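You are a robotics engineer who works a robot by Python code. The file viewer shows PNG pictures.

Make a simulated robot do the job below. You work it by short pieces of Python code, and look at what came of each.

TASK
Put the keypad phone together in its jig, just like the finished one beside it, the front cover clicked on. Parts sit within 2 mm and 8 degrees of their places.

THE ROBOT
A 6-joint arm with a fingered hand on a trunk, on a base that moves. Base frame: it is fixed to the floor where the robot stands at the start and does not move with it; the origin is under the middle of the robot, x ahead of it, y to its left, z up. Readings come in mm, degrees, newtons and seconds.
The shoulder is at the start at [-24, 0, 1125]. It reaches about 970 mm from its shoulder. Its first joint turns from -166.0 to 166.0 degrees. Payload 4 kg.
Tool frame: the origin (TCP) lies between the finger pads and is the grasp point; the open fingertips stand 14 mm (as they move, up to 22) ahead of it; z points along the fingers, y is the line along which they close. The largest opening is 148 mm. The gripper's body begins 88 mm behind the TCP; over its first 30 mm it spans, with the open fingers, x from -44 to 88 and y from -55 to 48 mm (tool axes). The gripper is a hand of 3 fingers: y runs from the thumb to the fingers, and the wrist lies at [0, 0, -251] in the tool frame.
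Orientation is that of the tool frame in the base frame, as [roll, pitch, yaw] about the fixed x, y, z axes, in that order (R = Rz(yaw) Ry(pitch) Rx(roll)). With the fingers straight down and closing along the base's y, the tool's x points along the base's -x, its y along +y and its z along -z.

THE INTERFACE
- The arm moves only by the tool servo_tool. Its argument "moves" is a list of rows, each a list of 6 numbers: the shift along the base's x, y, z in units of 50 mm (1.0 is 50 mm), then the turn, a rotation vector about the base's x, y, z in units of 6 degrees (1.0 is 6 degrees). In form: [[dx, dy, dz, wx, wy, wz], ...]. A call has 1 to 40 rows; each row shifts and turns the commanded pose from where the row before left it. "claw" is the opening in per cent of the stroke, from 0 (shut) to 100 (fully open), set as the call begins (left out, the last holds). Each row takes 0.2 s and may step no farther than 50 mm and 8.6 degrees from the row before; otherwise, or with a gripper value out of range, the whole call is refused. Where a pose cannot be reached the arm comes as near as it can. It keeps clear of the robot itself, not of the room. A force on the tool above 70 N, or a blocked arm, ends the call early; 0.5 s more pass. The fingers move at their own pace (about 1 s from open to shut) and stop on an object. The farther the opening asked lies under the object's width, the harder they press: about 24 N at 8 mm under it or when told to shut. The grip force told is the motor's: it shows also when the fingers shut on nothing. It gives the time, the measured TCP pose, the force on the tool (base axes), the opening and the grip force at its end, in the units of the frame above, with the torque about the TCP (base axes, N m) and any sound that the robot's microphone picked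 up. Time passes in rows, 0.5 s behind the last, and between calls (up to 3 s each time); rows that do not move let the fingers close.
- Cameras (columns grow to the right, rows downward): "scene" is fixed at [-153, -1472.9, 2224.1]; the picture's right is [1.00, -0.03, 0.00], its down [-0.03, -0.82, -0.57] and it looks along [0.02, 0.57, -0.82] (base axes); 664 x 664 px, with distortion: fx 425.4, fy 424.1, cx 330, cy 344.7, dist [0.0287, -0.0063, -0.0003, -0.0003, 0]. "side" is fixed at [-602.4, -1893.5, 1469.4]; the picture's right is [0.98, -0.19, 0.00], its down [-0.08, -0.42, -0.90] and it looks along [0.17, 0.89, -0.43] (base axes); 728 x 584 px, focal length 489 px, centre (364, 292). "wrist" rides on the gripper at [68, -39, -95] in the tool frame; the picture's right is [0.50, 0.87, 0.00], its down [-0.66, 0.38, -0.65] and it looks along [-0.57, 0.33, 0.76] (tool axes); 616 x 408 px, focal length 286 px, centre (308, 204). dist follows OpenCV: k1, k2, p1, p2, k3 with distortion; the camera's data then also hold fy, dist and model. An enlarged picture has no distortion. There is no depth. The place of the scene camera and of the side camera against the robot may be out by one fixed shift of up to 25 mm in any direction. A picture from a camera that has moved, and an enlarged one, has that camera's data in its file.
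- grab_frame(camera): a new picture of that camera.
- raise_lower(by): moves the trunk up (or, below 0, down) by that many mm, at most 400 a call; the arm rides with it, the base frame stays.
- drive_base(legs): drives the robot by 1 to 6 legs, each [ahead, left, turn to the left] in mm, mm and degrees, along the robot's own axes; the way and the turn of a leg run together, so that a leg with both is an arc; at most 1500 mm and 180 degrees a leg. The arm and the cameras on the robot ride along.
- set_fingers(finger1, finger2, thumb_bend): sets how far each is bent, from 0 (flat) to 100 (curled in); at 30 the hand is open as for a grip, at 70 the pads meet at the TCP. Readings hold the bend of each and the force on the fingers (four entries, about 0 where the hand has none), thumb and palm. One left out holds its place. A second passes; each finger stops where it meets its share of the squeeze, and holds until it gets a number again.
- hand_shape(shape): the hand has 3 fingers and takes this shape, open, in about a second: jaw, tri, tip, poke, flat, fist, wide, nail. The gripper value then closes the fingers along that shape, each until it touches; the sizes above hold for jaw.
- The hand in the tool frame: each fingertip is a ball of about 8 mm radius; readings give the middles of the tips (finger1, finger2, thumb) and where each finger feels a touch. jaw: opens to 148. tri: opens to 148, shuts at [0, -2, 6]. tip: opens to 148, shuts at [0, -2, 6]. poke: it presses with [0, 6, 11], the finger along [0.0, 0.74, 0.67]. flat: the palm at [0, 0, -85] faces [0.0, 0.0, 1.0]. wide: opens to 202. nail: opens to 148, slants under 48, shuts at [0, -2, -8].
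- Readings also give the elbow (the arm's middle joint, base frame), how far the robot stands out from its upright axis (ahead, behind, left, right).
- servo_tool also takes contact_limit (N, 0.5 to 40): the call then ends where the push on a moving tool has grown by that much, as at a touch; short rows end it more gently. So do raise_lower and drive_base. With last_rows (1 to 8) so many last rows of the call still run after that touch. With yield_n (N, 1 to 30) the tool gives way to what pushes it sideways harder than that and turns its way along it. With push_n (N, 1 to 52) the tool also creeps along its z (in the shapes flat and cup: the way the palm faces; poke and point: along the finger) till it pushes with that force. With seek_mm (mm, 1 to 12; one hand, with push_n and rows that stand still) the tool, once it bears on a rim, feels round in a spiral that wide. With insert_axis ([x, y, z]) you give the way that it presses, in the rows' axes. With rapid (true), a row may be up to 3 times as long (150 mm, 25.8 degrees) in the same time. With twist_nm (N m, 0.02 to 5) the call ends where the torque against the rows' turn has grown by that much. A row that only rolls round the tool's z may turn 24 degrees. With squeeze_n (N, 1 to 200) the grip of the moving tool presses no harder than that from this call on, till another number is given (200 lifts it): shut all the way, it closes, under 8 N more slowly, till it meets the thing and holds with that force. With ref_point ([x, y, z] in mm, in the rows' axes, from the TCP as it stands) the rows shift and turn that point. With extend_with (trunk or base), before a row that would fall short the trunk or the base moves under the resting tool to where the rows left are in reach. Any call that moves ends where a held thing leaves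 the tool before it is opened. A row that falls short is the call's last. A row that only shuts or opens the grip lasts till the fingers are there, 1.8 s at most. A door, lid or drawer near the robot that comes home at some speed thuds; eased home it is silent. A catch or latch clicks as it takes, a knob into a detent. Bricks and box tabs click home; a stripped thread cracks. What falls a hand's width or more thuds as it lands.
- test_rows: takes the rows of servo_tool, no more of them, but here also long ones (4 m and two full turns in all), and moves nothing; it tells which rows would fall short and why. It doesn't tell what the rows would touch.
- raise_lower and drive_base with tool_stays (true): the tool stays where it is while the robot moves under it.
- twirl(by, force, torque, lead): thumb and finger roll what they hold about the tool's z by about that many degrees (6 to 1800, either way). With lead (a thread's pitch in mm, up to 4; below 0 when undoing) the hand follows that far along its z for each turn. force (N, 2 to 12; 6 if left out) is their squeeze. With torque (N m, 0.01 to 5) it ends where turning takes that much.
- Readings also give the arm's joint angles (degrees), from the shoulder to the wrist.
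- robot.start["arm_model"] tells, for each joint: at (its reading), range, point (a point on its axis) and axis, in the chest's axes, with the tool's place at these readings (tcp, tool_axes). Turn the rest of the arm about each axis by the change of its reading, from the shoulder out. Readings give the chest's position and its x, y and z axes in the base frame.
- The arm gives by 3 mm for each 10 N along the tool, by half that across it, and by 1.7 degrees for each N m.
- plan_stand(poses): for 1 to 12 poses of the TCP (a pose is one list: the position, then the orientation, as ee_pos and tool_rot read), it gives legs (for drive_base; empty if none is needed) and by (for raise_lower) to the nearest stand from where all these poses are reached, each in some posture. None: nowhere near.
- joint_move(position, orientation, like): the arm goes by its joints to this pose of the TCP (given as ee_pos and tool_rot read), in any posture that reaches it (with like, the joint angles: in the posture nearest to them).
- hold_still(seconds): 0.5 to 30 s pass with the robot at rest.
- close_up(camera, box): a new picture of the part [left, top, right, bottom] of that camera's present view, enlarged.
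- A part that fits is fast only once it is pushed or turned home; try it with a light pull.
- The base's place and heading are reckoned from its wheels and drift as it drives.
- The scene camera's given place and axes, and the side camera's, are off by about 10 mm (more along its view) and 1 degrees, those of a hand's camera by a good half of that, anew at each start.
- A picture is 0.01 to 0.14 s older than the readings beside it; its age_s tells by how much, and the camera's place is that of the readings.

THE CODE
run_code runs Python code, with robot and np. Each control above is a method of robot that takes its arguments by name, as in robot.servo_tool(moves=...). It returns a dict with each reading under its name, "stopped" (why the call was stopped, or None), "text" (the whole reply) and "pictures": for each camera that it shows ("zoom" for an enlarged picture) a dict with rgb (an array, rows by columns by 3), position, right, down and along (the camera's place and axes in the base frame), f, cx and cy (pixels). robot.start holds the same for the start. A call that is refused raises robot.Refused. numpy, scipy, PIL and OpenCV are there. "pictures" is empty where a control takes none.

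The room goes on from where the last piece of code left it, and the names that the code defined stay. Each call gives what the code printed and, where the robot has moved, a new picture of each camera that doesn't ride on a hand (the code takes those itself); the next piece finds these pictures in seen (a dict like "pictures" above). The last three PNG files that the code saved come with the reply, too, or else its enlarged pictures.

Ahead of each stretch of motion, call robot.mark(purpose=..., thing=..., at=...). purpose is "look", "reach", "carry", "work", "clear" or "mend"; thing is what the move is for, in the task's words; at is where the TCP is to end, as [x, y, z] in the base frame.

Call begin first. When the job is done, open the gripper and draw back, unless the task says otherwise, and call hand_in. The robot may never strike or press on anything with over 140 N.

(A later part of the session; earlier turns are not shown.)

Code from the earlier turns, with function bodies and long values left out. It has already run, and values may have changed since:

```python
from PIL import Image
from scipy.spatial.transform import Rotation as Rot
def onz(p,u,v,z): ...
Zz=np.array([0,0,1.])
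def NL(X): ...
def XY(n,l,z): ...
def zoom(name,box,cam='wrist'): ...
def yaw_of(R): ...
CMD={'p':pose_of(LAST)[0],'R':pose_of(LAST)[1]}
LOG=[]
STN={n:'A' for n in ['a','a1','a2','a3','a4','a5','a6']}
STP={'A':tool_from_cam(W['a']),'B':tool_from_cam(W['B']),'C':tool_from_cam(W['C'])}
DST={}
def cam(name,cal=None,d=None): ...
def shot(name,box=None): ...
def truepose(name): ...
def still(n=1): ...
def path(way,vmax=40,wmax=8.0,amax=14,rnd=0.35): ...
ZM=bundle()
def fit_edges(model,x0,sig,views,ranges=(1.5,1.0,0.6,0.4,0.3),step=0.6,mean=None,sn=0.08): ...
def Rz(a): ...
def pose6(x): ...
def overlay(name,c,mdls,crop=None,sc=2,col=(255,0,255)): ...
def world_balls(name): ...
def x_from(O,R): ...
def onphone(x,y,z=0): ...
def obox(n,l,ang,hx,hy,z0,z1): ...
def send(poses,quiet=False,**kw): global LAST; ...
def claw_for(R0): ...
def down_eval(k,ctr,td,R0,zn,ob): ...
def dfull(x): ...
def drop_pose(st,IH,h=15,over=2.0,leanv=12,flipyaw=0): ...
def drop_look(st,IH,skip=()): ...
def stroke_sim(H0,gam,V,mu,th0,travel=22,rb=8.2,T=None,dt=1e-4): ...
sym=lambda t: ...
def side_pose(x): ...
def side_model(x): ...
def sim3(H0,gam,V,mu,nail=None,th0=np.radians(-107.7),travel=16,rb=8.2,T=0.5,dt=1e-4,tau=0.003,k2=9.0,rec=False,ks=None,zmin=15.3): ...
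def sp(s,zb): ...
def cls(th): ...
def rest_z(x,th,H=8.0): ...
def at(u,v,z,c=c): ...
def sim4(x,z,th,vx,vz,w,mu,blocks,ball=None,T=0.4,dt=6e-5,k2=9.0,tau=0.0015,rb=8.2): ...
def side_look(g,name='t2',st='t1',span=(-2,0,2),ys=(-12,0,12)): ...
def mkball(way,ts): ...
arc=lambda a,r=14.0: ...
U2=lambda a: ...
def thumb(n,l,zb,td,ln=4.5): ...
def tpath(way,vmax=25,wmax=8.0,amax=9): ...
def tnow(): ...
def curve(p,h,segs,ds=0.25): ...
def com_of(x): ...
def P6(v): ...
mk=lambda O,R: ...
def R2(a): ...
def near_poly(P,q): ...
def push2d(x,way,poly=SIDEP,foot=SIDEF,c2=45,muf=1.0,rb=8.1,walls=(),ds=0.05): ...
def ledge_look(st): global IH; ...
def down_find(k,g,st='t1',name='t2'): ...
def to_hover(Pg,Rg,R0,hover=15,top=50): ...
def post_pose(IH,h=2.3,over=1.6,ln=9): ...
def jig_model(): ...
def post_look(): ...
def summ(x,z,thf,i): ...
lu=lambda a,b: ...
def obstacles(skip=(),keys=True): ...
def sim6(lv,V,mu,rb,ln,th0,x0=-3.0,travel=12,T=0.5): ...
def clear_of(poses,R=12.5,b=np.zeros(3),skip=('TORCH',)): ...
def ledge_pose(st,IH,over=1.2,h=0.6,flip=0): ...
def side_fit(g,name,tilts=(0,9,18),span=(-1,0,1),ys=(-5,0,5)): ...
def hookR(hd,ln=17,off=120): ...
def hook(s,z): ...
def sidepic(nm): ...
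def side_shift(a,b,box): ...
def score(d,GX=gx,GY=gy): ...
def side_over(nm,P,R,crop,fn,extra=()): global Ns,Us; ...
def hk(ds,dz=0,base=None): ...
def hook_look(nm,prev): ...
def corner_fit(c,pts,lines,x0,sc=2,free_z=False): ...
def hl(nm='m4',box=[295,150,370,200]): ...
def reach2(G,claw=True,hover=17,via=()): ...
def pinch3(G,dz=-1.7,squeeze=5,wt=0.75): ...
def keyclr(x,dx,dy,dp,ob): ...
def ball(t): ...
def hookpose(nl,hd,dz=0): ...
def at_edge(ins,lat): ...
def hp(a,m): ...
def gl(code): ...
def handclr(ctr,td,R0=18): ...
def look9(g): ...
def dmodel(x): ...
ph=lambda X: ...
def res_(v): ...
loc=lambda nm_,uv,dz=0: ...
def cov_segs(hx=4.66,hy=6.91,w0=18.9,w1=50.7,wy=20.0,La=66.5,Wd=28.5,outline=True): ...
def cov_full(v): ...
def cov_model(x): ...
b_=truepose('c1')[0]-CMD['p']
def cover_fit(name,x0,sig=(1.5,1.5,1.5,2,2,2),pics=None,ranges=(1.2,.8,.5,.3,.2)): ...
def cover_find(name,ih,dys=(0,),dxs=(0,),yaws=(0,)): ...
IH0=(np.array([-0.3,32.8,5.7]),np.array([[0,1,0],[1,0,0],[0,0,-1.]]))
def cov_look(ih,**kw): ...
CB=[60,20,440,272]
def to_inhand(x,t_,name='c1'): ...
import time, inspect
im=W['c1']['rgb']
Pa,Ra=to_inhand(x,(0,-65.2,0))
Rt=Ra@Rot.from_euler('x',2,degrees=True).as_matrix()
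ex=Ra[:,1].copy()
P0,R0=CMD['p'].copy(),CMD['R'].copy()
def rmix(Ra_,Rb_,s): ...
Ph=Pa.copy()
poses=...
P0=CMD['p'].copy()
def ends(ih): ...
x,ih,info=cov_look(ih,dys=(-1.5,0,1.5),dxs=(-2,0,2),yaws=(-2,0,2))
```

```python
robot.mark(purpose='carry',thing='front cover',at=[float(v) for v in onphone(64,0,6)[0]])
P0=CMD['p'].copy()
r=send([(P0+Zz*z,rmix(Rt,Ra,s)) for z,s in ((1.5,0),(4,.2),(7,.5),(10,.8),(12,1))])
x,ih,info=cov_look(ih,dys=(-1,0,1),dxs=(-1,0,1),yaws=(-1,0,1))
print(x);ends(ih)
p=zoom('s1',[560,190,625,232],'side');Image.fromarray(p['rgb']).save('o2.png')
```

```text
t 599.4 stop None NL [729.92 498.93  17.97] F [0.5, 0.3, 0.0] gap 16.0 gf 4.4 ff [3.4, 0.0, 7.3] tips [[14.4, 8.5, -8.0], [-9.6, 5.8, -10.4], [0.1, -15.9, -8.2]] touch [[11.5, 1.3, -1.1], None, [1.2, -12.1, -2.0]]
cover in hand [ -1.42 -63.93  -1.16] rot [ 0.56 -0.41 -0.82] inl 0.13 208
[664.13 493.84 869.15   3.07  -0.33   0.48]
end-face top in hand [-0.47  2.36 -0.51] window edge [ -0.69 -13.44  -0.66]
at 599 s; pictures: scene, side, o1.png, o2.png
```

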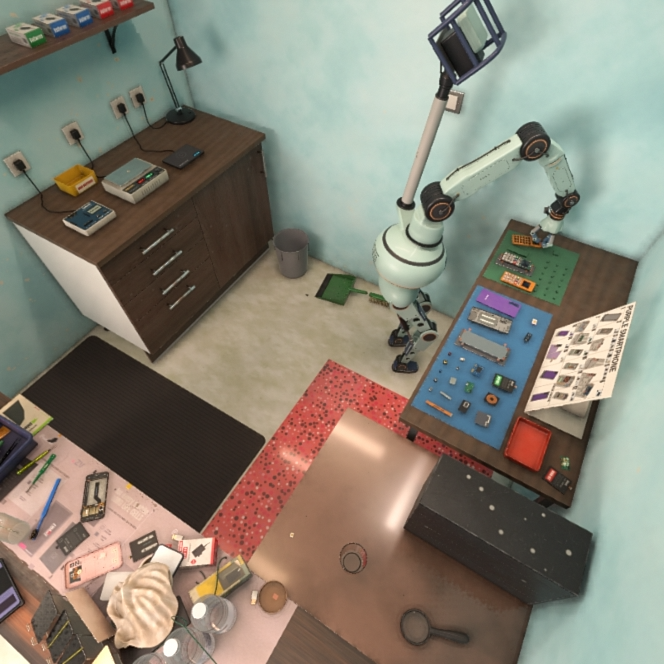

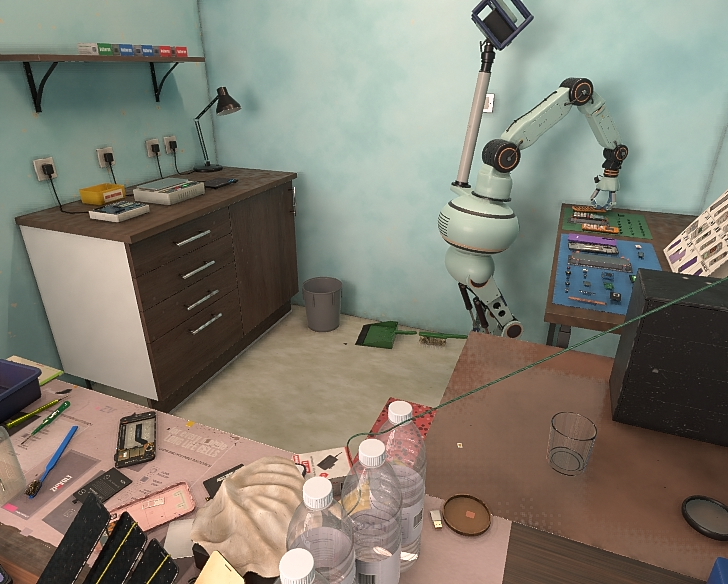

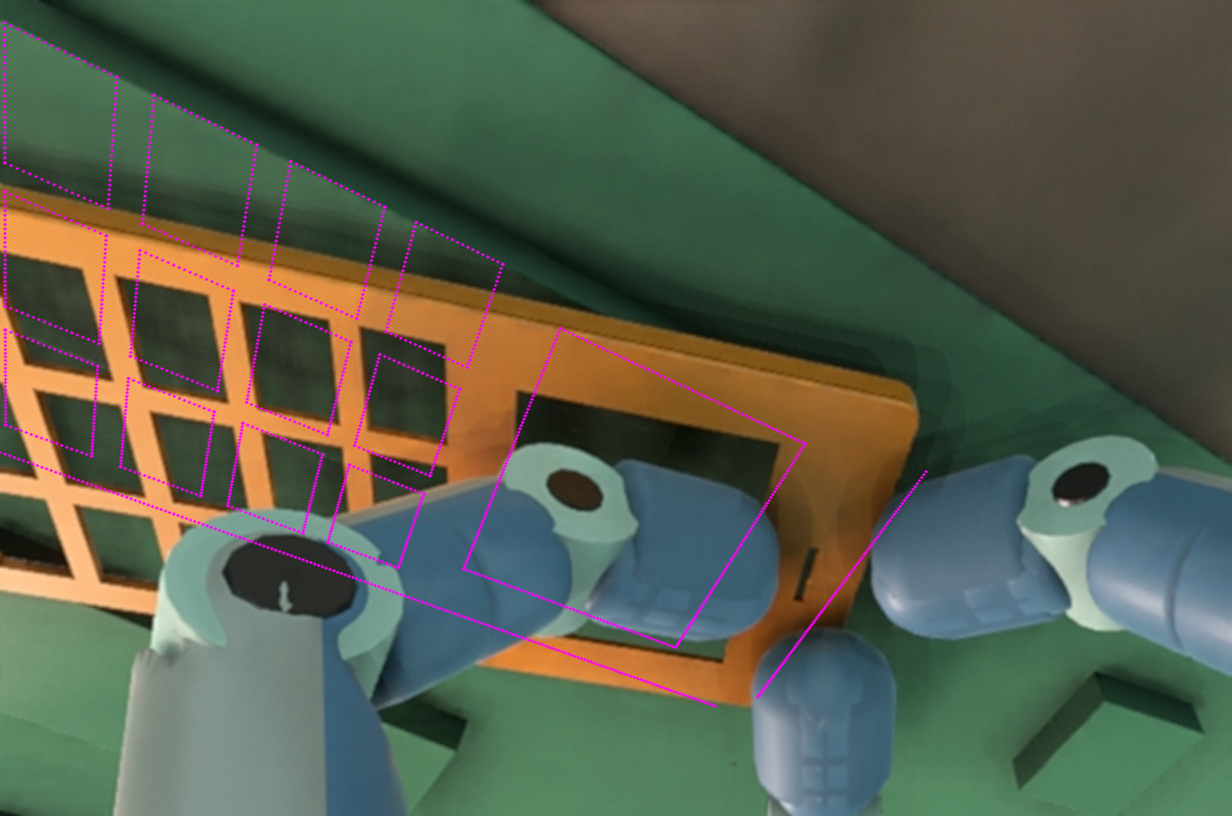

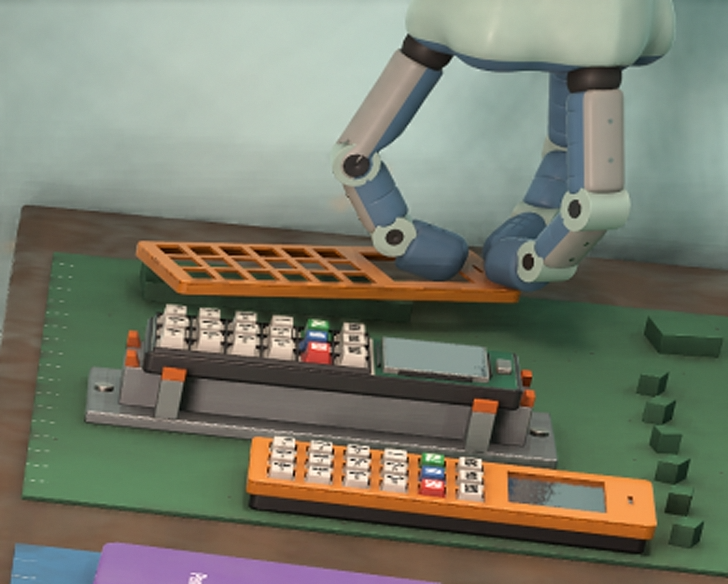

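```python
best=None
for ya in (-12,-14,-16,-18,-20):
    Rr=Rz(ya)@IH0[1]
    for px,py in ((0,-13),(2,-12),(-2,-12),(0,-11),(4,-12)):
        ih_=(np.array([px,py,-1.6])-Rr@[50.5,0,0],Rr)
        P,R=truepose('c1');x0=x_from(P+R@ih_[0],R@ih_[1]);xx,inf=fit_edges(cov_model,x0,(2,2,1,3,2,2),[('c1',cam('c1'),world_balls('c1'))],ranges=(1.5,1,.6,.4),step=2)
        if best is None or inf['inl']>best[1]['inl']: best=(xx,inf)
x,ih,info=cover_fit('c1',best[0]);Image.fromarray(overlay('c1',cam('c1'),[cov_model(x)],sc=2)).save('o1.png')
print(x,x[2]-ZM);ends(ih)
p=shot('w0');Image.fromarray(p['rgb']).resize((1232,816)).save('o3.png')
p=zoom('s1',[495,220,565,290],'scene');Image.fromarray(p['rgb']).save('o2.png')
```

```text
cover in hand [-14.65 -59.84  -2.08] rot [  0.68   1.08 -16.06] inl 0.65 658
[668.74 480.77 870.05  18.31   1.21   0.42] 18.71879700571992
end-face top in hand [ 3.69  3.86 -1.47] window edge [ -0.68 -11.32  -1.62]
at 599 s; pictures: o1.png, o3.png, o2.png
```

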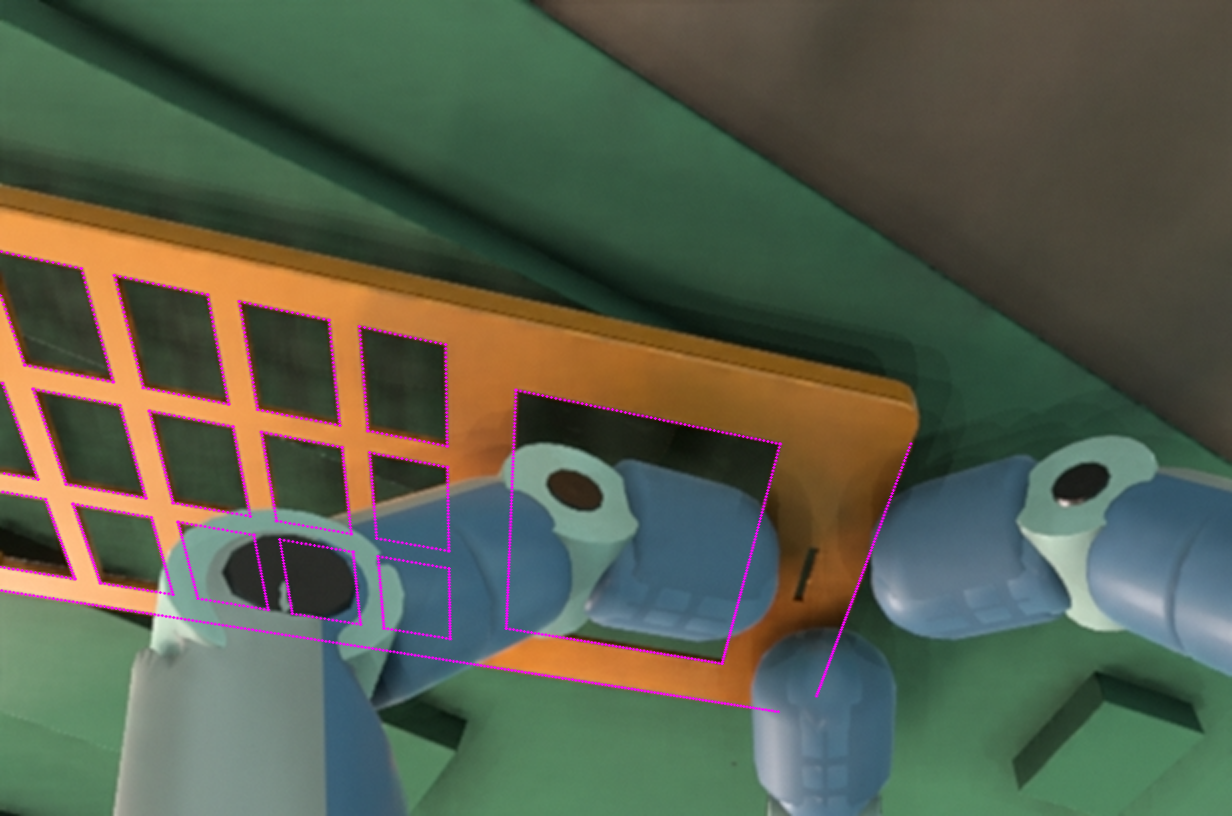

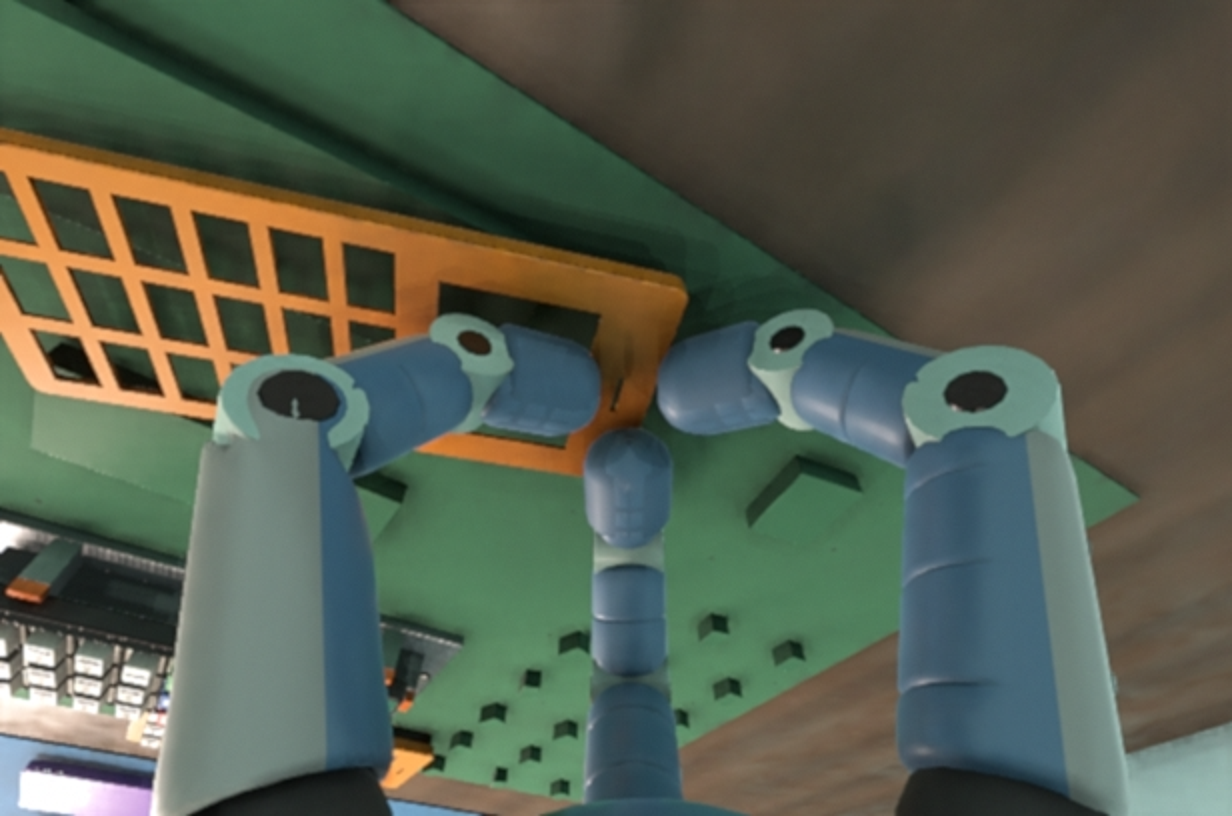

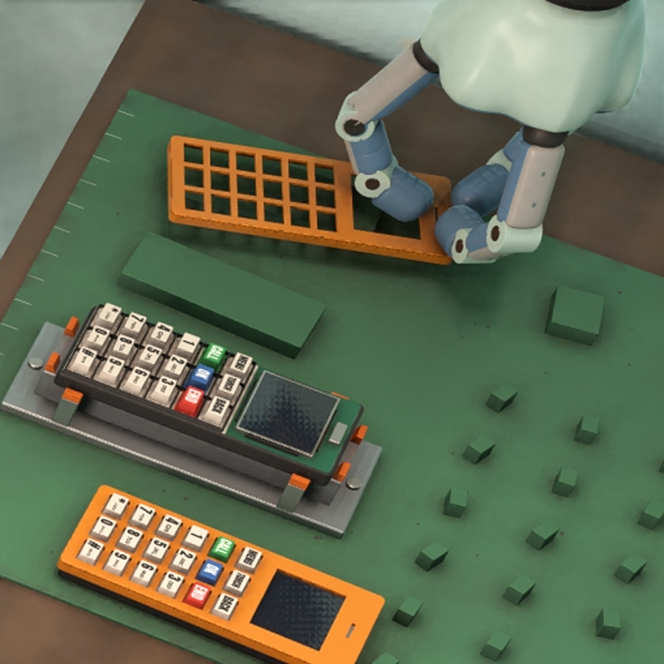

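```python
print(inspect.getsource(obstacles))
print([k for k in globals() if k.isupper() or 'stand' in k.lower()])
c=cam('w0') if 'w0' in STN else None
DST['w0']=DST['c1'];c=cam('w0')
for nm,(u,v) in {'bodystand far-left top':(35,395),'bs near-left':(32,447),'bs far-right':(408,485),'bs near right':(372,548),'cs far edge':(200,125),'cs far edge2':(420,240)}.items():
    print(nm,NL(onz(c,u/2,v/2,ZM+8.2)).round(1))
```

```text
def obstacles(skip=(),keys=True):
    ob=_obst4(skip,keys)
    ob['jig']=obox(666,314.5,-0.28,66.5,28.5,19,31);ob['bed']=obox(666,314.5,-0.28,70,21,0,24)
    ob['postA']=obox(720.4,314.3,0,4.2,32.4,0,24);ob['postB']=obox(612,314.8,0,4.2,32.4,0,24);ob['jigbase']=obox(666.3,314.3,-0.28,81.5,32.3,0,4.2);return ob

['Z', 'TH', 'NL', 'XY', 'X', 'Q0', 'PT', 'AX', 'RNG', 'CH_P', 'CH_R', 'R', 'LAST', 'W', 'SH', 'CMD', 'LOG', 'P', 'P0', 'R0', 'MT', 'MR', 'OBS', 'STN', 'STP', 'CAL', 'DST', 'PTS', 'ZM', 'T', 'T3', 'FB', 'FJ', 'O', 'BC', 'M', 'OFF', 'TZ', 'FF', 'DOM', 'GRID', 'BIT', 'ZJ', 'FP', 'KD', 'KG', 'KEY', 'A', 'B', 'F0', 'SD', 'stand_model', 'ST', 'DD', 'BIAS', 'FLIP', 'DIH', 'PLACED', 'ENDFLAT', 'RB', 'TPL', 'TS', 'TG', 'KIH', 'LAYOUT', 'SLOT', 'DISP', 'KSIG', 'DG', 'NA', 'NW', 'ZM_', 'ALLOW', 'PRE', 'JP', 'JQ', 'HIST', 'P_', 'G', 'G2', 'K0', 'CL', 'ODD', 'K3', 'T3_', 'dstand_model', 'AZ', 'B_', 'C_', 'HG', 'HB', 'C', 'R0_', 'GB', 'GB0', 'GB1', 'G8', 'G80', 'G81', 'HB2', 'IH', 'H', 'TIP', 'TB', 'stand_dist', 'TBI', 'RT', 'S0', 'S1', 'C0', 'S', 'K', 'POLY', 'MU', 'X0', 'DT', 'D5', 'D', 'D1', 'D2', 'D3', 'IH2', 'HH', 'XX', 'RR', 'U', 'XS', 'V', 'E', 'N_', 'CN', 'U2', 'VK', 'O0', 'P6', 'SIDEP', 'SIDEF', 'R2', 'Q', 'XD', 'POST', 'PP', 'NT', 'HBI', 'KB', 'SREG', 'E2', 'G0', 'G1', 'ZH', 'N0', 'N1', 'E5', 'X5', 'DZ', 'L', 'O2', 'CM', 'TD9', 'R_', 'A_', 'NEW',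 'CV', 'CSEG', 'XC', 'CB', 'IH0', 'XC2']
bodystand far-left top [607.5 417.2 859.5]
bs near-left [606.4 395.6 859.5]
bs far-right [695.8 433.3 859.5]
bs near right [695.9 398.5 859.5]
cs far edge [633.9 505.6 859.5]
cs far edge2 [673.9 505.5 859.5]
at 599 s; pictures: none, as the robot has not moved
```

```python
ob=obstacles()
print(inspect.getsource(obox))
for k,v in ob.items():
    v=np.asarray(v)
    if v.ndim==2 and v.shape[1]==3:
        q=np.array([NL(a) for a in v[::max(1,len(v)//2000)]]);print(k,q.min(0).round(1)-[0,0,ZM],q.max(0).round(1)-[0,0,ZM])
    else: print(k,v)
from PIL import ImageEnhance
p=shot('w1',[0,30,300,230]);DST['w1']=DST['c1']
im=(255*(p['rgb']/255.)**0.55).astype(np.uint8);Image.fromarray(im).resize((im.shape[1]*2,im.shape[0]*2),Image.LANCZOS).save('o1.png')
```

```text
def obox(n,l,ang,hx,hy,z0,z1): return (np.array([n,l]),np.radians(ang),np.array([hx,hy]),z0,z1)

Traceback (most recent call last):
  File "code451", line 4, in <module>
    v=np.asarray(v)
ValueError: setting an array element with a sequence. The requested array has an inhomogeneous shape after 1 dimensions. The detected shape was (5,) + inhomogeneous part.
at 599 s; pictures: none, as the robot has not moved
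```

```python
for k,v in ob.items(): print(k,v)
p=shot('w1',[0,30,345,290]);DST['w1']=DST['c1']
im=(255*(p['rgb']/255.)**0.55).astype(np.uint8);Image.fromarray(im).resize((im.shape[1]*2,im.shape[0]*2),Image.LANCZOS).save('o1.png')
```

```text
st(0, 0) (array([786.74, 408.58]), np.float64(-0.4153991461807257), array([3.3, 5.5]), 0, 8)
st(0, 1) (array([786.63, 368.57]), np.float64(-0.3751816560683173), array([3.3, 5.5]), 0, 8)
st(0, 2) (array([786.58, 328.49]), np.float64(0.114116579565266), array([3.3, 5.5]), 0, 8)
st(0, 3) (array([786.33, 288.59]), np.float64(-0.446721389510155), array([3.3, 5.5]), 0, 8)
st(0, 4) (array([785.69, 248.76]), np.float64(-0.13857497694579496), array([3.3, 5.5]), 0, 8)
st(0, 5) (array([785.9 , 208.61]), np.float64(-0.3916237509237665), array([3.3, 5.5]), 0, 8)
st(1, 0) (array([826.38, 408.42]), np.float64(0.07927650848272233), array([3.3, 5.5]), 0, 8)
st(1, 1) (array([826.11, 368.4 ]), np.float64(0.08601479174019094), array([3.3, 5.5]), 0, 8)
st(1, 2) (array([826.51, 328.43]), np.float64(-0.3938957502869347), array([3.3, 5.5]), 0, 8)
st(1, 3) (array([825.86, 288.55]), np.float64(-0.2750854102714677), array([3.3, 5.5]), 0, 8)
st(1, 4) (array([825.66, 248.41]), np.float64(-0.17089537704340532), array([3.3, 5.5]), 0, 8)
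st(1, 5) (array([825.94, 208.44]), np.float64(0.271008230907326), array([3.3, 5.5]), 0, 8)
st(2, 0) (array([866.4, 408.6]), np.float64(-0.017453292519943295), array([3.3, 5.5]), 0, 8)
st(2, 1) (array([866.48, 368.38]), np.float64(-0.019851854111253113), array([3.3, 5.5]), 0, 8)
st(2, 2) (array([866.03, 328.33]), np.float64(-0.3059738427473194), array([3.3, 5.5]), 0, 8)
st(2, 3) (array([865.99, 288.18]), np.float64(0.29773722023115873), array([3.3, 5.5]), 0, 8)
st(2, 4) (array([865.78, 248.19]), np.float64(0.3150339731080401), array([3.3, 5.5]), 0, 8)
st(2, 5) (array([865.65, 208.6 ]), np.float64(-0.15707963267948966), array([3.3, 5.5]), 0, 8)
dstand (array([804.3, 484.5]), np.float64(0.13962634015954636), array([11, 14]), 0, 8)
bstand (array([651.9, 409.1]), np.float64(-0.07330382858376185), array([58, 21]), 0, 8)
jigbase (array([666.3, 314.3]), np.float64(-0.004886921905584123), array([81.5, 32.3]), 0, 4.2)
jig (array([666. , 314.5]), np.float64(-0.004886921905584123), array([66.5, 28.5]), 19, 31)
fin (array([707.5, 216. ]), np.float64(-0.022689280275926284), array([66.5, 28.5]), 0, 12)
cover (array([651.8, 495.6]), np.float64(0.04537856055185257), array([66.5, 28.5]), 0, 10)
bed (array([666. , 314.5]), np.float64(-0.004886921905584123), array([70, 21]), 0, 24)
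postA (array([720.4, 314.3]), np.float64(0.0), array([ 4.2, 32.4]), 0, 24)
postB (array([612. , 314.8]), np.float64(0.0), array([ 4.2, 32.4]), 0, 24)
at 599 s; pictures: o1.png
```

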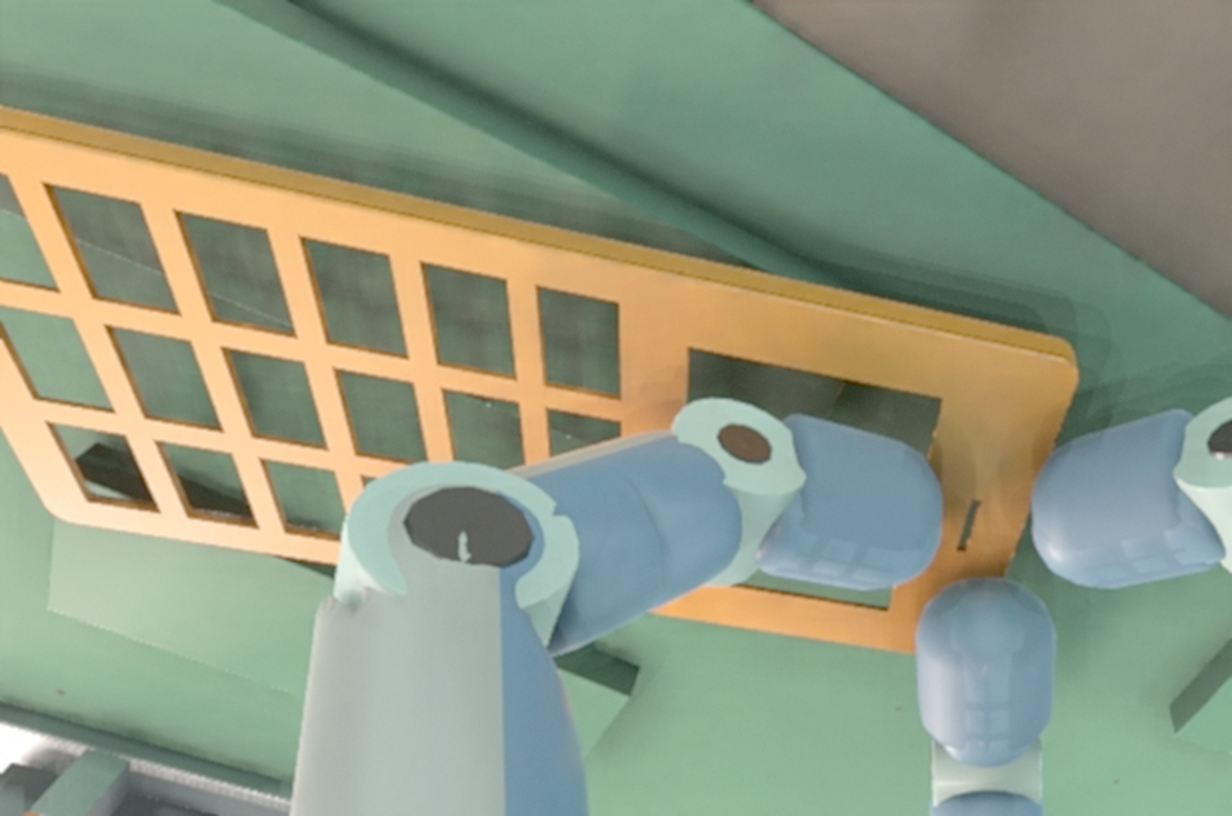

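```python
c=cam('w1')
def tp(u,v,z=8.2): return NL(onz(c,u/2,v/2,ZM+z)).round(1)[:2]
print('body stand',[tp(*a) for a in [(48,607),(53,525),(300,695),(630,697),(585,755),(558,668),(76,461),(240,523)]])
print('cover stand far',[tp(*a) for a in [(218,0),(600,188),(760,268)]],'near',[tp(*a) for a in [(5,208),(80,240),(160,272),(225,302),(290,333),(485,402),(600,440)]],'end',[tp(*a) for a in [(812,402),(835,382)]])
print('bottom',tp(100,445,0),tp(638,668,0),tp(300,0,0))
```

```text
body stand [array([606.1, 395.4]), array([607.3, 417.2]), array([644.8, 392.6]), array([697. , 424.2]), array([695.1, 402.2]), array([683.4, 425.2]), array([610.5, 433.5]), array([632., 433.])]
cover stand far [array([624.1, 511.2]), array([663.9, 513.2]), array([684.1, 514. ])] near [array([603.9, 473. ]), array([611.5, 473.1]), array([620. , 473.6]), array([627.2, 473.3]), array([634.9, 472.9]), array([659.2, 475.6]), array([674.8, 477.8])] end [array([698.1, 499.7]), array([699.5, 504.3])]
bottom [608.5 429. ] [696.7 422.7] [627.6 511.8]
at 599 s; pictures: none, as the robot has not moved
```

```python
for i,((P,R),kw,r) in enumerate(LOG[:26]):
    print(i,r['t'],(NL(P)-[0,0,ZM]).round(1),round(yaw_of(R),1),kw,r.get('shape'),'gap',r['finger_gap'],'gf',r['gripper_force'],'ff',[r['finger forces'][i] for i in (0,1,4)],'\n   tips',r['fingertips'],'touch',r.get('touch'))
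```

```text
0 5.1 [640.  300.  218.7] 110.0 {} jaw gap 147.7 gf 0.0 ff [0.1, 0.0, 0.0] 
   tips [[70.4, 40.7, 6.1], [-71.0, 40.7, 6.0], [0.1, -82.2, 6.7]] touch None
1 7.6 [690.  420.  158.7] 35.0 {} jaw gap 147.7 gf 0.1 ff [0.0, 0.0, 0.1] 
   tips [[70.4, 40.7, 6.1], [-71.0, 40.7, 6.0], [0.1, -82.2, 6.7]] touch None
2 10.0 [649.9 395.5  73.7] -37.0 {'claw': 65} jaw gap 96.6 gf 0.0 ff [0.0, 0.0, 0.0] 
   tips [[47.7, 27.9, 5.8], [-49.3, 27.8, 5.5], [-0.3, -55.4, 6.8]] touch None
3 11.5 [651.2 397.   17.2] -37.2 {} jaw gap 96.6 gf 0.1 ff [0.0, 0.1, 0.0] 
   tips [[47.7, 27.9, 5.8], [-49.3, 27.8, 5.5], [-0.3, -55.4, 6.8]] touch None
4 13.0 [651.2 397.   17.2] -37.2 {'claw': 0, 'squeeze_n': 12} jaw gap 70.9 gf 0.2 ff [0.6, 0.4, 0.7] 
   tips [[33.5, 21.0, 6.6], [-34.8, 19.6, 6.9], [0.3, -48.8, 5.2]] touch [[33.1, 13.5, 6.5], [-34.1, 13.2, 6.0], [0.0, -41.1, 5.1]]
5 14.1 [651.2 397.   17.2] -37.2 {} jaw gap 63.0 gf 12.1 ff [5.1, 8.8, 13.9] 
   tips [[23.0, 16.8, 3.4], [-20.2, 17.9, 4.4], [0.1, -46.9, 6.7]] touch [[23.1, 11.5, 4.2], [-21.3, 12.4, 3.4], [0.0, -42.3, 5.6]]
6 16.3 [664.2 298.8  41.1] -35.1 {} jaw gap 63.6 gf 12.3 ff [6.7, 10.0, 16.7] 
   tips [[25.7, 15.7, 3.9], [-21.9, 15.9, 4.7], [-0.1, -49.0, 5.8]] touch [[26.1, 9.1, 4.5], [-21.3, 10.5, 4.8], [-0.1, -44.2, 6.1]]
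7 18.2 [663.8 298.5  27.5] -35.0 {} jaw gap 64.0 gf 12.2 ff [6.3, 10.2, 16.8] 
   tips [[25.7, 15.7, 3.9], [-21.9, 15.9, 4.7], [-0.1, -49.0, 5.8]] touch [[25.6, 9.6, 3.4], [-22.2, 9.4, 5.4], [-0.1, -43.9, 6.2]]
8 21.1 [673.8 298.5  72.5] -33.0 {'claw': 63} jaw gap 94.3 gf 0.0 ff [0.0, 0.0, 0.1] 
   tips [[47.4, 26.6, 6.3], [-47.4, 27.0, 5.9], [-1.2, -55.5, 5.7]] touch None
9 23.1 [806.5 484.3  36.2] -31.3 {'claw': 37} jaw gap 53.5 gf 0.1 ff [0.1, 0.0, 0.0] 
   tips [[29.8, 18.1, 5.6], [-30.6, 18.2, 5.9], [-0.2, -34.5, 5.6]] touch None
10 24.2 [806.8 482.3  17.3] -31.3 {} jaw gap 53.5 gf 0.1 ff [0.1, 0.0, 0.0] 
   tips [[29.8, 18.1, 5.6], [-30.6, 18.2, 5.9], [-0.2, -34.5, 5.6]] touch None
11 25.8 [806.8 482.3  17.3] -31.3 {'claw': 0, 'squeeze_n': 4} jaw gap 40.3 gf 4.1 ff [2.9, 2.9, 2.4] 
   tips [[25.5, 13.6, 5.1], [-22.8, 13.1, 5.6], [-0.2, -26.6, 5.5]] touch [[18.6, 14.1, 6.8], [-16.7, 12.8, 8.0], [-0.5, -19.6, 5.5]]
12 27.5 [700.2 316.3  47.8] -34.2 {} jaw gap 24.6 gf 0.0 ff [0.0, 0.0, 0.0] 
   tips [[19.2, 11.1, 6.7], [-16.7, 8.6, 5.7], [-0.4, -20.4, 5.9]] touch None
13 30.3 [795.5 437.2  48.7] -32.1 {'claw': 16} nail gap 100.5 gf 0.0 ff [0.2, 0.0, 0.1] 
   tips [[46.4, 27.1, 6.4], [-43.8, 25.5, 6.3], [0.3, -59.8, 5.9]] touch None
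14 33.5 [759.8 397.1  22.1] -7.8 {} nail gap 23.6 gf 0.0 ff [0.0, 0.0, 0.0] 
   tips [[17.6, 10.2, -8.2], [-16.4, 10.2, -6.8], [-0.9, -19.5, -8.6]] touch None
15 34.6 [759.3 395.3   4. ] -7.7 {} nail gap 23.6 gf 0.0 ff [0.1, 0.0, 0.0] 
   tips [[17.6, 10.2, -8.2], [-16.4, 10.2, -6.8], [-0.9, -19.5, -8.6]] touch None
16 35.7 [759.3 395.3   4. ] -7.7 {'push_n': 3} nail gap 23.6 gf 0.1 ff [0.0, 0.1, 0.9] 
   tips [[17.6, 10.2, -8.2], [-16.4, 10.2, -6.8], [-0.9, -19.5, -8.6]] touch [None, None, [-0.2, -19.7, 0.4]]
17 37.2 [759.3 395.3  -0.8] -7.7 {'claw': 0, 'squeeze_n': 5, 'push_n': 3} nail gap 10.5 gf 4.8 ff [6.0, 5.2, 4.2] 
   tips [[11.7, 6.8, -7.6], [-10.5, 6.3, -8.1], [0.2, -12.2, -7.7]] touch [[6.5, 6.9, -1.0], [-6.3, 7.3, -1.0], [-4.2, -8.3, -2.3]]
18 38.0 [759.3 395.3   9.2] -7.7 {} nail gap 10.4 gf 4.6 ff [4.9, 4.0, 4.1] 
   tips [[11.7, 6.8, -7.6], [-10.5, 6.3, -8.1], [0.2, -12.2, -7.7]] touch [[5.8, 7.6, -0.6], [-4.7, 5.8, -1.2], [-2.3, -7.5, -2.1]]
19 39.0 [759.3 395.3   9.2] -7.7 {} nail gap 10.4 gf 5.0 ff [4.9, 4.0, 4.1] 
   tips [[11.7, 6.8, -7.6], [-10.5, 6.3, -8.1], [0.2, -12.2, -7.7]] touch [[6.7, 7.9, -0.8], [-5.5, 7.0, -1.3], [-3.0, -7.2, -2.8]]
20 41.0 [672.  331.8  35.1] -33.3 {} nail gap 10.4 gf 5.0 ff [4.9, 4.7, 3.9] 
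   tips [[11.7, 6.8, -7.6], [-10.5, 6.3, -8.1], [0.2, -12.2, -7.7]] touch [[5.8, 7.3, -0.3], [-5.2, 7.5, -1.1], [-2.6, -7.0, -2.0]]
21 41.9 [670.8 332.2  30.2] -33.2 {} nail gap 10.4 gf 5.3 ff [4.8, 4.5, 3.8] 
   tips [[11.7, 6.8, -7.6], [-10.5, 6.3, -8.1], [0.2, -12.2, -7.7]] touch [[6.1, 7.6, -1.0], [-4.7, 7.2, -1.5], [-2.6, -6.7, -2.1]]
22 42.4 [671.5 331.4  29.4] -33.2 {} nail gap 10.5 gf 4.8 ff [6.3, 5.6, 4.2] 
   tips [[11.7, 6.8, -7.6], [-10.5, 6.3, -8.1], [0.2, -12.2, -7.7]] touch [[6.0, 6.7, -0.7], [-4.7, 6.8, -0.3], [-4.1, -7.7, -1.7]]
23 43.7 [672.1 330.6  29.7] -33.2 {} nail gap 10.6 gf 5.1 ff [5.0, 5.2, 4.0] 
   tips [[11.7, 6.8, -7.6], [-10.5, 6.3, -8.1], [0.2, -12.2, -7.7]] touch [[6.5, 7.2, -1.1], [-4.4, 6.5, -0.7], [-3.1, -7.6, -2.6]]
24 44.2 [672.3 330.9  29.7] -33.2 {} nail gap 10.6 gf 5.3 ff [5.9, 6.7, 4.0] 
   tips [[11.7, 6.8, -7.6], [-10.5, 6.3, -8.1], [0.2, -12.2, -7.7]] touch [[6.7, 6.5, -1.3], [-5.8, 7.3, -1.1], [-3.1, -6.9, -2.5]]
25 44.7 [672.2 331.2  29.7] -33.2 {} nail gap 10.6 gf 5.6 ff [6.7, 6.8, 4.2] 
   tips [[11.7, 6.8, -7.6], [-10.5, 6.3, -8.1], [0.2, -12.2, -7.7]] touch [[6.2, 6.8, -1.1], [-5.6, 6.9, -0.9], [-2.9, -6.9, -2.4]]
at 599 s; pictures: none, as the robot has not moved
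```

```python
from scipy.spatial import ConvexHull
STANDS=[(np.array([651.8,493.6]),2.6,np.array([47.5,19.])),(np.array([651.8,409.6]),-4.2,np.array([45,17.5]))]
def r2_(a): a=np.radians(a);return np.array([[np.cos(a),-np.sin(a)],[np.sin(a),np.cos(a)]])
def sdist(Q_):
    out=[]
    for c_,a_,h_ in STANDS:
        q=np.abs((Q_-c_)@r2_(a_))-h_;out.append(np.linalg.norm(np.maximum(q,0),axis=-1)+np.minimum(q.max(-1),0))
    return np.min(out,0)
xs_=np.linspace(-64,64,65);ys_=np.linspace(-26,26,27)
SK=np.r_[np.c_[xs_,xs_*0+28.1],np.c_[xs_,xs_*0-28.1],np.c_[ys_*0+65.7,ys_],np.c_[ys_*0-66.1,ys_]]
def support(c_,th,com=(3,0)):
    s=SK[sdist(c_+SK@r2_(th).T)<-0.7]
    if len(s)<3 or np.ptp(s[:,0])<1 or np.ptp(s[:,1])<1: return -99
    try: e=ConvexHull(s).equations
    except Exception: return -99
    return -(e[:,:2]@np.array(com)+e[:,2]).max()
def gripclear(c_,th,xt,s):
    pts=[(xt,s*36.6),(xt,s*43)]+[(xt+g*a,-s*b) for g in (1,-1) for a,b in ((33,36.6),(42,36.6),(47,40))]
    return sdist(c_+np.array(pts)@r2_(th).T).min()-8.6
res=[]
for th in range(-60,100,4):
  for n in range(610,705,3):
    for l in range(430,520,3):
        c_=np.array([n,l],float)
        g=[(gripclear(c_,th,xt,s),xt,s) for xt in (-8,-4,0,4,8) for s in (1,-1)];gb=max(g)
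        if gb[0]<1.5: continue
        m=support(c_,th)
        if m<4: continue
        res.append((min(m/2,gb[0]),m,gb,n,l,th))
res.sort(key=lambda a:-a[0])
seen_=set()
for a in res:
    k=(a[5],a[2][2])
    if k in seen_: continue
    seen_.add(k);print(np.round(a[0],1),'margin',round(a[1],1),'clear',np.round(a[2],1),a[3:])
```

```text
10.9 margin 21.8 clear [10.9 -8.  -1. ] (634, 487, 40)
10.7 margin 21.8 clear [10.7 -8.  -1. ] (631, 487, 44)
10.3 margin 22.0 clear [10.3  8.   1. ] (628, 430, -52)
10.1 margin 22.0 clear [10.1  8.   1. ] (628, 430, -48)
10.0 margin 25.0 clear [10. -4. -1.] (637, 484, 36)
9.8 margin 20.5 clear [ 9.8 -8.  -1. ] (640, 487, 48)
9.7 margin 19.5 clear [9.9 8.  1. ] (625, 430, -44)
9.3 margin 27.6 clear [9.3 8.  1. ] (634, 430, -56)
8.7 margin 25.4 clear [8.7 8.  1. ] (631, 430, -40)
8.7 margin 27.9 clear [ 8.7  4.  -1. ] (667, 484, -40)
8.6 margin 26.3 clear [ 8.6  8.  -1. ] (664, 487, -44)
8.4 margin 20.9 clear [ 8.4 -8.  -1. ] (640, 487, 52)
7.8 margin 25.3 clear [ 7.8 -4.  -1. ] (670, 478, -48)
7.2 margin 16.2 clear [7.2 8.  1. ] (622, 433, -60)
7.1 margin 24.5 clear [ 7.1 -8.   1. ] (670, 430, 48)
7.0 margin 15.2 clear [ 7.  8. -1.] (619, 472, 56)
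7.0 margin 19.8 clear [ 7. -4. -1.] (676, 478, -52)
7.0 margin 24.5 clear [ 7. -8.  1.] (670, 430, 44)
6.8 margin 20.9 clear [ 6.8 -8.   1. ] (673, 430, 40)
6.7 margin 24.4 clear [ 6.7 -8.   1. ] (670, 430, 52)
6.6 margin 22.0 clear [ 6.6 -8.  -1. ] (673, 475, -36)
6.5 margin 22.4 clear [ 6.5 -4.  -1. ] (640, 481, 32)
6.4 margin 26.0 clear [6.4 8.  1. ] (631, 430, -36)
6.2 margin 27.6 clear [ 6.2 -8.   1. ] (667, 430, 56)
6.0 margin 26.5 clear [ 6.  8. -1.] (631, 472, 60)
5.7 margin 15.0 clear [ 5.7 -8.   1. ] (679, 430, 36)
5.5 margin 20.0 clear [ 5.5  4.  -1. ] (676, 484, -56)
4.6 margin 18.7 clear [ 4.6 -8.   1. ] (676, 430, 60)
4.4 margin 23.4 clear [ 4.4  0.  -1. ] (628, 478, 64)
4.3 margin 20.6 clear [4.3 8.  1. ] (634, 430, -32)
4.1 margin 8.3 clear [ 4.1 -8.   1. ] (643, 493, -28)
3.9 margin 22.9 clear [ 3.9  8.  -1. ] (673, 487, -60)
3.6 margin 7.3 clear [ 3.7 -8.   1. ] (613, 460, 28)
3.5 margin 7.1 clear [ 5.6 -8.   1. ] (643, 493, -24)
3.5 margin 7.1 clear [3.8 8.  1. ] (658, 502, 64)
3.4 margin 6.8 clear [ 4.7  8.  -1. ] (658, 496, -32)
3.4 margin 6.8 clear [ 3.4  8.  -1. ] (658, 499, -24)
3.4 margin 20.4 clear [ 3.4 -8.   1. ] (673, 430, 32)
3.3 margin 6.6 clear [ 4.1  8.  -1. ] (658, 496, -28)
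3.1 margin 6.2 clear [ 5.5 -8.  -1. ] (643, 493, 28)
2.7 margin 5.3 clear [ 4.6 -8.   1. ] (643, 493, -20)
2.6 margin 20.0 clear [ 2.6 -4.  -1. ] (625, 481, 68)
2.5 margin 5.6 clear [2.5 8.  1. ] (664, 502, 68)
2.4 margin 4.7 clear [ 2.6 -4.   1. ] (610, 460, 24)
at 599 s; pictures: none, as the robot has not moved
```

```python
def score(c_,th):
    g=max((gripclear(c_,th,xt,-1)-0.15*abs(xt),xt) for xt in (-8,-6,-4,-2,0,2,4));return round(support(c_,th),1),round(gripclear(c_,th,g[1],-1),1),g[1]
for th in (34,38,42):
    for c0 in ((640,486),(638,483),(642,483),(637,487)):
        print(th,c0,[score(np.array(c0)-d*np.array([np.cos(np.radians(th-16)),np.sin(np.radians(th-16))]),th) for d in (-3,0,4,8,12)])
```

```text
34 (640, 486) [(np.float64(3.0), np.float64(7.2), -8), (np.float64(0.8), np.float64(9.6), -8), (np.float64(-1.5), np.float64(10.5), -4), (np.float64(-3.9), np.float64(11.0), 0), (np.float64(-7.3), np.float64(11.6), 2)]
34 (638, 483) [(np.float64(19.7), np.float64(7.6), -6), (np.float64(26.5), np.float64(8.8), -4), (np.float64(-4.5), np.float64(9.3), 0), (np.float64(-7.7), np.float64(9.8), 2), (np.float64(-10.2), np.float64(9.8), 4)]
34 (642, 483) [(np.float64(18.7), np.float64(5.3), -8), (np.float64(20.4), np.float64(6.5), -6), (np.float64(27.6), np.float64(7.5), -4), (np.float64(-5.1), np.float64(8.6), 0), (np.float64(-7.5), np.float64(9.6), 4)]
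34 (637, 487) [(np.float64(2.4), np.float64(10.2), -8), (np.float64(0.8), np.float64(11.3), -6), (np.float64(-2.4), np.float64(11.7), -2), (np.float64(-5.0), np.float64(11.7), 0), (np.float64(-7.6), np.float64(11.7), 0)]
38 (640, 486) [(np.float64(17.0), np.float64(7.8), -8), (np.float64(19.0), np.float64(9.7), -8), (np.float64(24.7), np.float64(10.6), -4), (np.float64(25.6), np.float64(11.6), 0), (np.float64(-5.9), np.float64(11.5), 2)]
38 (638, 483) [(np.float64(19.7), np.float64(8.3), -6), (np.float64(21.7), np.float64(9.1), -4), (np.float64(26.9), np.float64(10.0), 0), (np.float64(26.5), np.float64(10.6), 4), (np.float64(23.2), np.float64(9.7), 4)]
38 (642, 483) [(np.float64(18.7), np.float64(6.0), -8), (np.float64(20.8), np.float64(7.2), -6), (np.float64(26.9), np.float64(7.7), -2), (np.float64(28.1), np.float64(8.5), 0), (np.float64(26.9), np.float64(9.5), 4)]
38 (637, 487) [(np.float64(16.9), np.float64(10.8), -8), (np.float64(1.7), np.float64(11.6), -6), (np.float64(-0.8), np.float64(11.8), -4), (np.float64(-4.3), np.float64(11.6), -2), (np.float64(-7.1), np.float64(11.4), 0)]
42 (640, 486) [(np.float64(17.0), np.float64(8.2), -8), (np.float64(19.0), np.float64(9.4), -6), (np.float64(22.1), np.float64(10.4), -4), (np.float64(26.1), np.float64(10.9), 0), (np.float64(24.8), np.float64(11.1), 2)]
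42 (638, 483) [(np.float64(21.3), np.float64(8.8), -6), (np.float64(22.8), np.float64(9.1), -4), (np.float64(27.4), np.float64(10.1), 0), (np.float64(26.3), np.float64(11.0), 4), (np.float64(23.2), np.float64(9.4), 4)]
42 (642, 483) [(np.float64(19.9), np.float64(6.3), -8), (np.float64(22.0), np.float64(7.5), -6), (np.float64(24.0), np.float64(8.1), -2), (np.float64(28.1), np.float64(8.7), 2), (np.float64(26.6), np.float64(9.3), 4)]
42 (637, 487) [(np.float64(17.9), np.float64(10.5), -8), (np.float64(18.7), np.float64(10.4), -6), (np.float64(23.5), np.float64(10.7), -4), (np.float64(24.8), np.float64(11.1), -2), (np.float64(21.7), np.float64(10.9), 0)]
at 599 s; pictures: none, as the robot has not moved
```

```python
def hand_for(x,n,l,th,dz=0):
    O,Ro=pose6(x);d=th-x[3];Ot=XY(n,l,O[2]+dz);Rd=Rz(d)
    P,R=truepose('c1');Pt=Ot+Rd@(P-O)
    return CMD['p']+Pt-P,Rd@CMD['R']
Pb,Rb=hand_for(x,639,483,42,-1.5)
print(NL(Pb)-[0,0,ZM],yaw_of(Rb))
robot.mark(purpose='mend',thing='front cover',at=[float(v) for v in Pb-3*Zz])
r=send(path([(Pb,Rb)],vmax=14,wmax=5,amax=5))
def cov_wide(ih,yaws,piv=((0,0),(2,0),(-2,0),(0,2))):
    shot('c1',CB);DST['c1']=np.r_[CMD['p']+b_-STP['c1'][0],0,0,0];best=None;P,R=truepose('c1');e=ih[0]+ih[1]@[50.5,0,0]
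    for ya in yaws:
        Rr=Rz(ya)@ih[1]
        for px,py in piv:
            x0=x_from(P+R@(e+[px,py,0]-Rr@[50.5,0,0]),R@Rr);xx,inf=fit_edges(cov_model,x0,(2,2,1,3,2,2),[('c1',cam('c1'),world_balls('c1'))],ranges=(1.5,1,.6,.4),step=2)
            if best is None or inf['inl']>best[1]['inl']: best=(xx,inf)
    x,ih,info=cover_fit('c1',best[0]);Image.fromarray(overlay('c1',cam('c1'),[cov_model(x)],sc=2)).save('o1.png');return x,ih,info
x,ih,info=cov_wide(ih,(2,0,-2,-4,-6,-8,-10,-12))
print(x,x[2]-ZM);ends(ih)
p=zoom('s1',[495,220,565,290],'scene');Image.fromarray(p['rgb']).save('o2.png')
```

```text
[687.39 523.18  16.38] 82.81915064306673
t 601.3 stop None NL [686.4  522.43  15.57] F [0.0, 0.3, -0.3] gap 15.9 gf 4.1 ff [3.3, 0.1, 7.7] tips [[14.4, 8.5, -8.0], [-9.6, 5.8, -10.4], [0.1, -15.9, -8.2]] touch [[11.9, 1.1, -0.8], None, [1.9, -11.5, -0.8]]
cover in hand [-15.21 -59.67  -1.89] rot [  0.55   1.   -16.64] inl 0.64 655
[639.47 482.5  868.54  42.67   1.23   0.46] 17.20525486628651
end-face top in hand [ 3.78  3.84 -1.43] window edge [ -0.74 -11.29  -1.54]
at 601 s; pictures: scene, side, o1.png, o2.png
```

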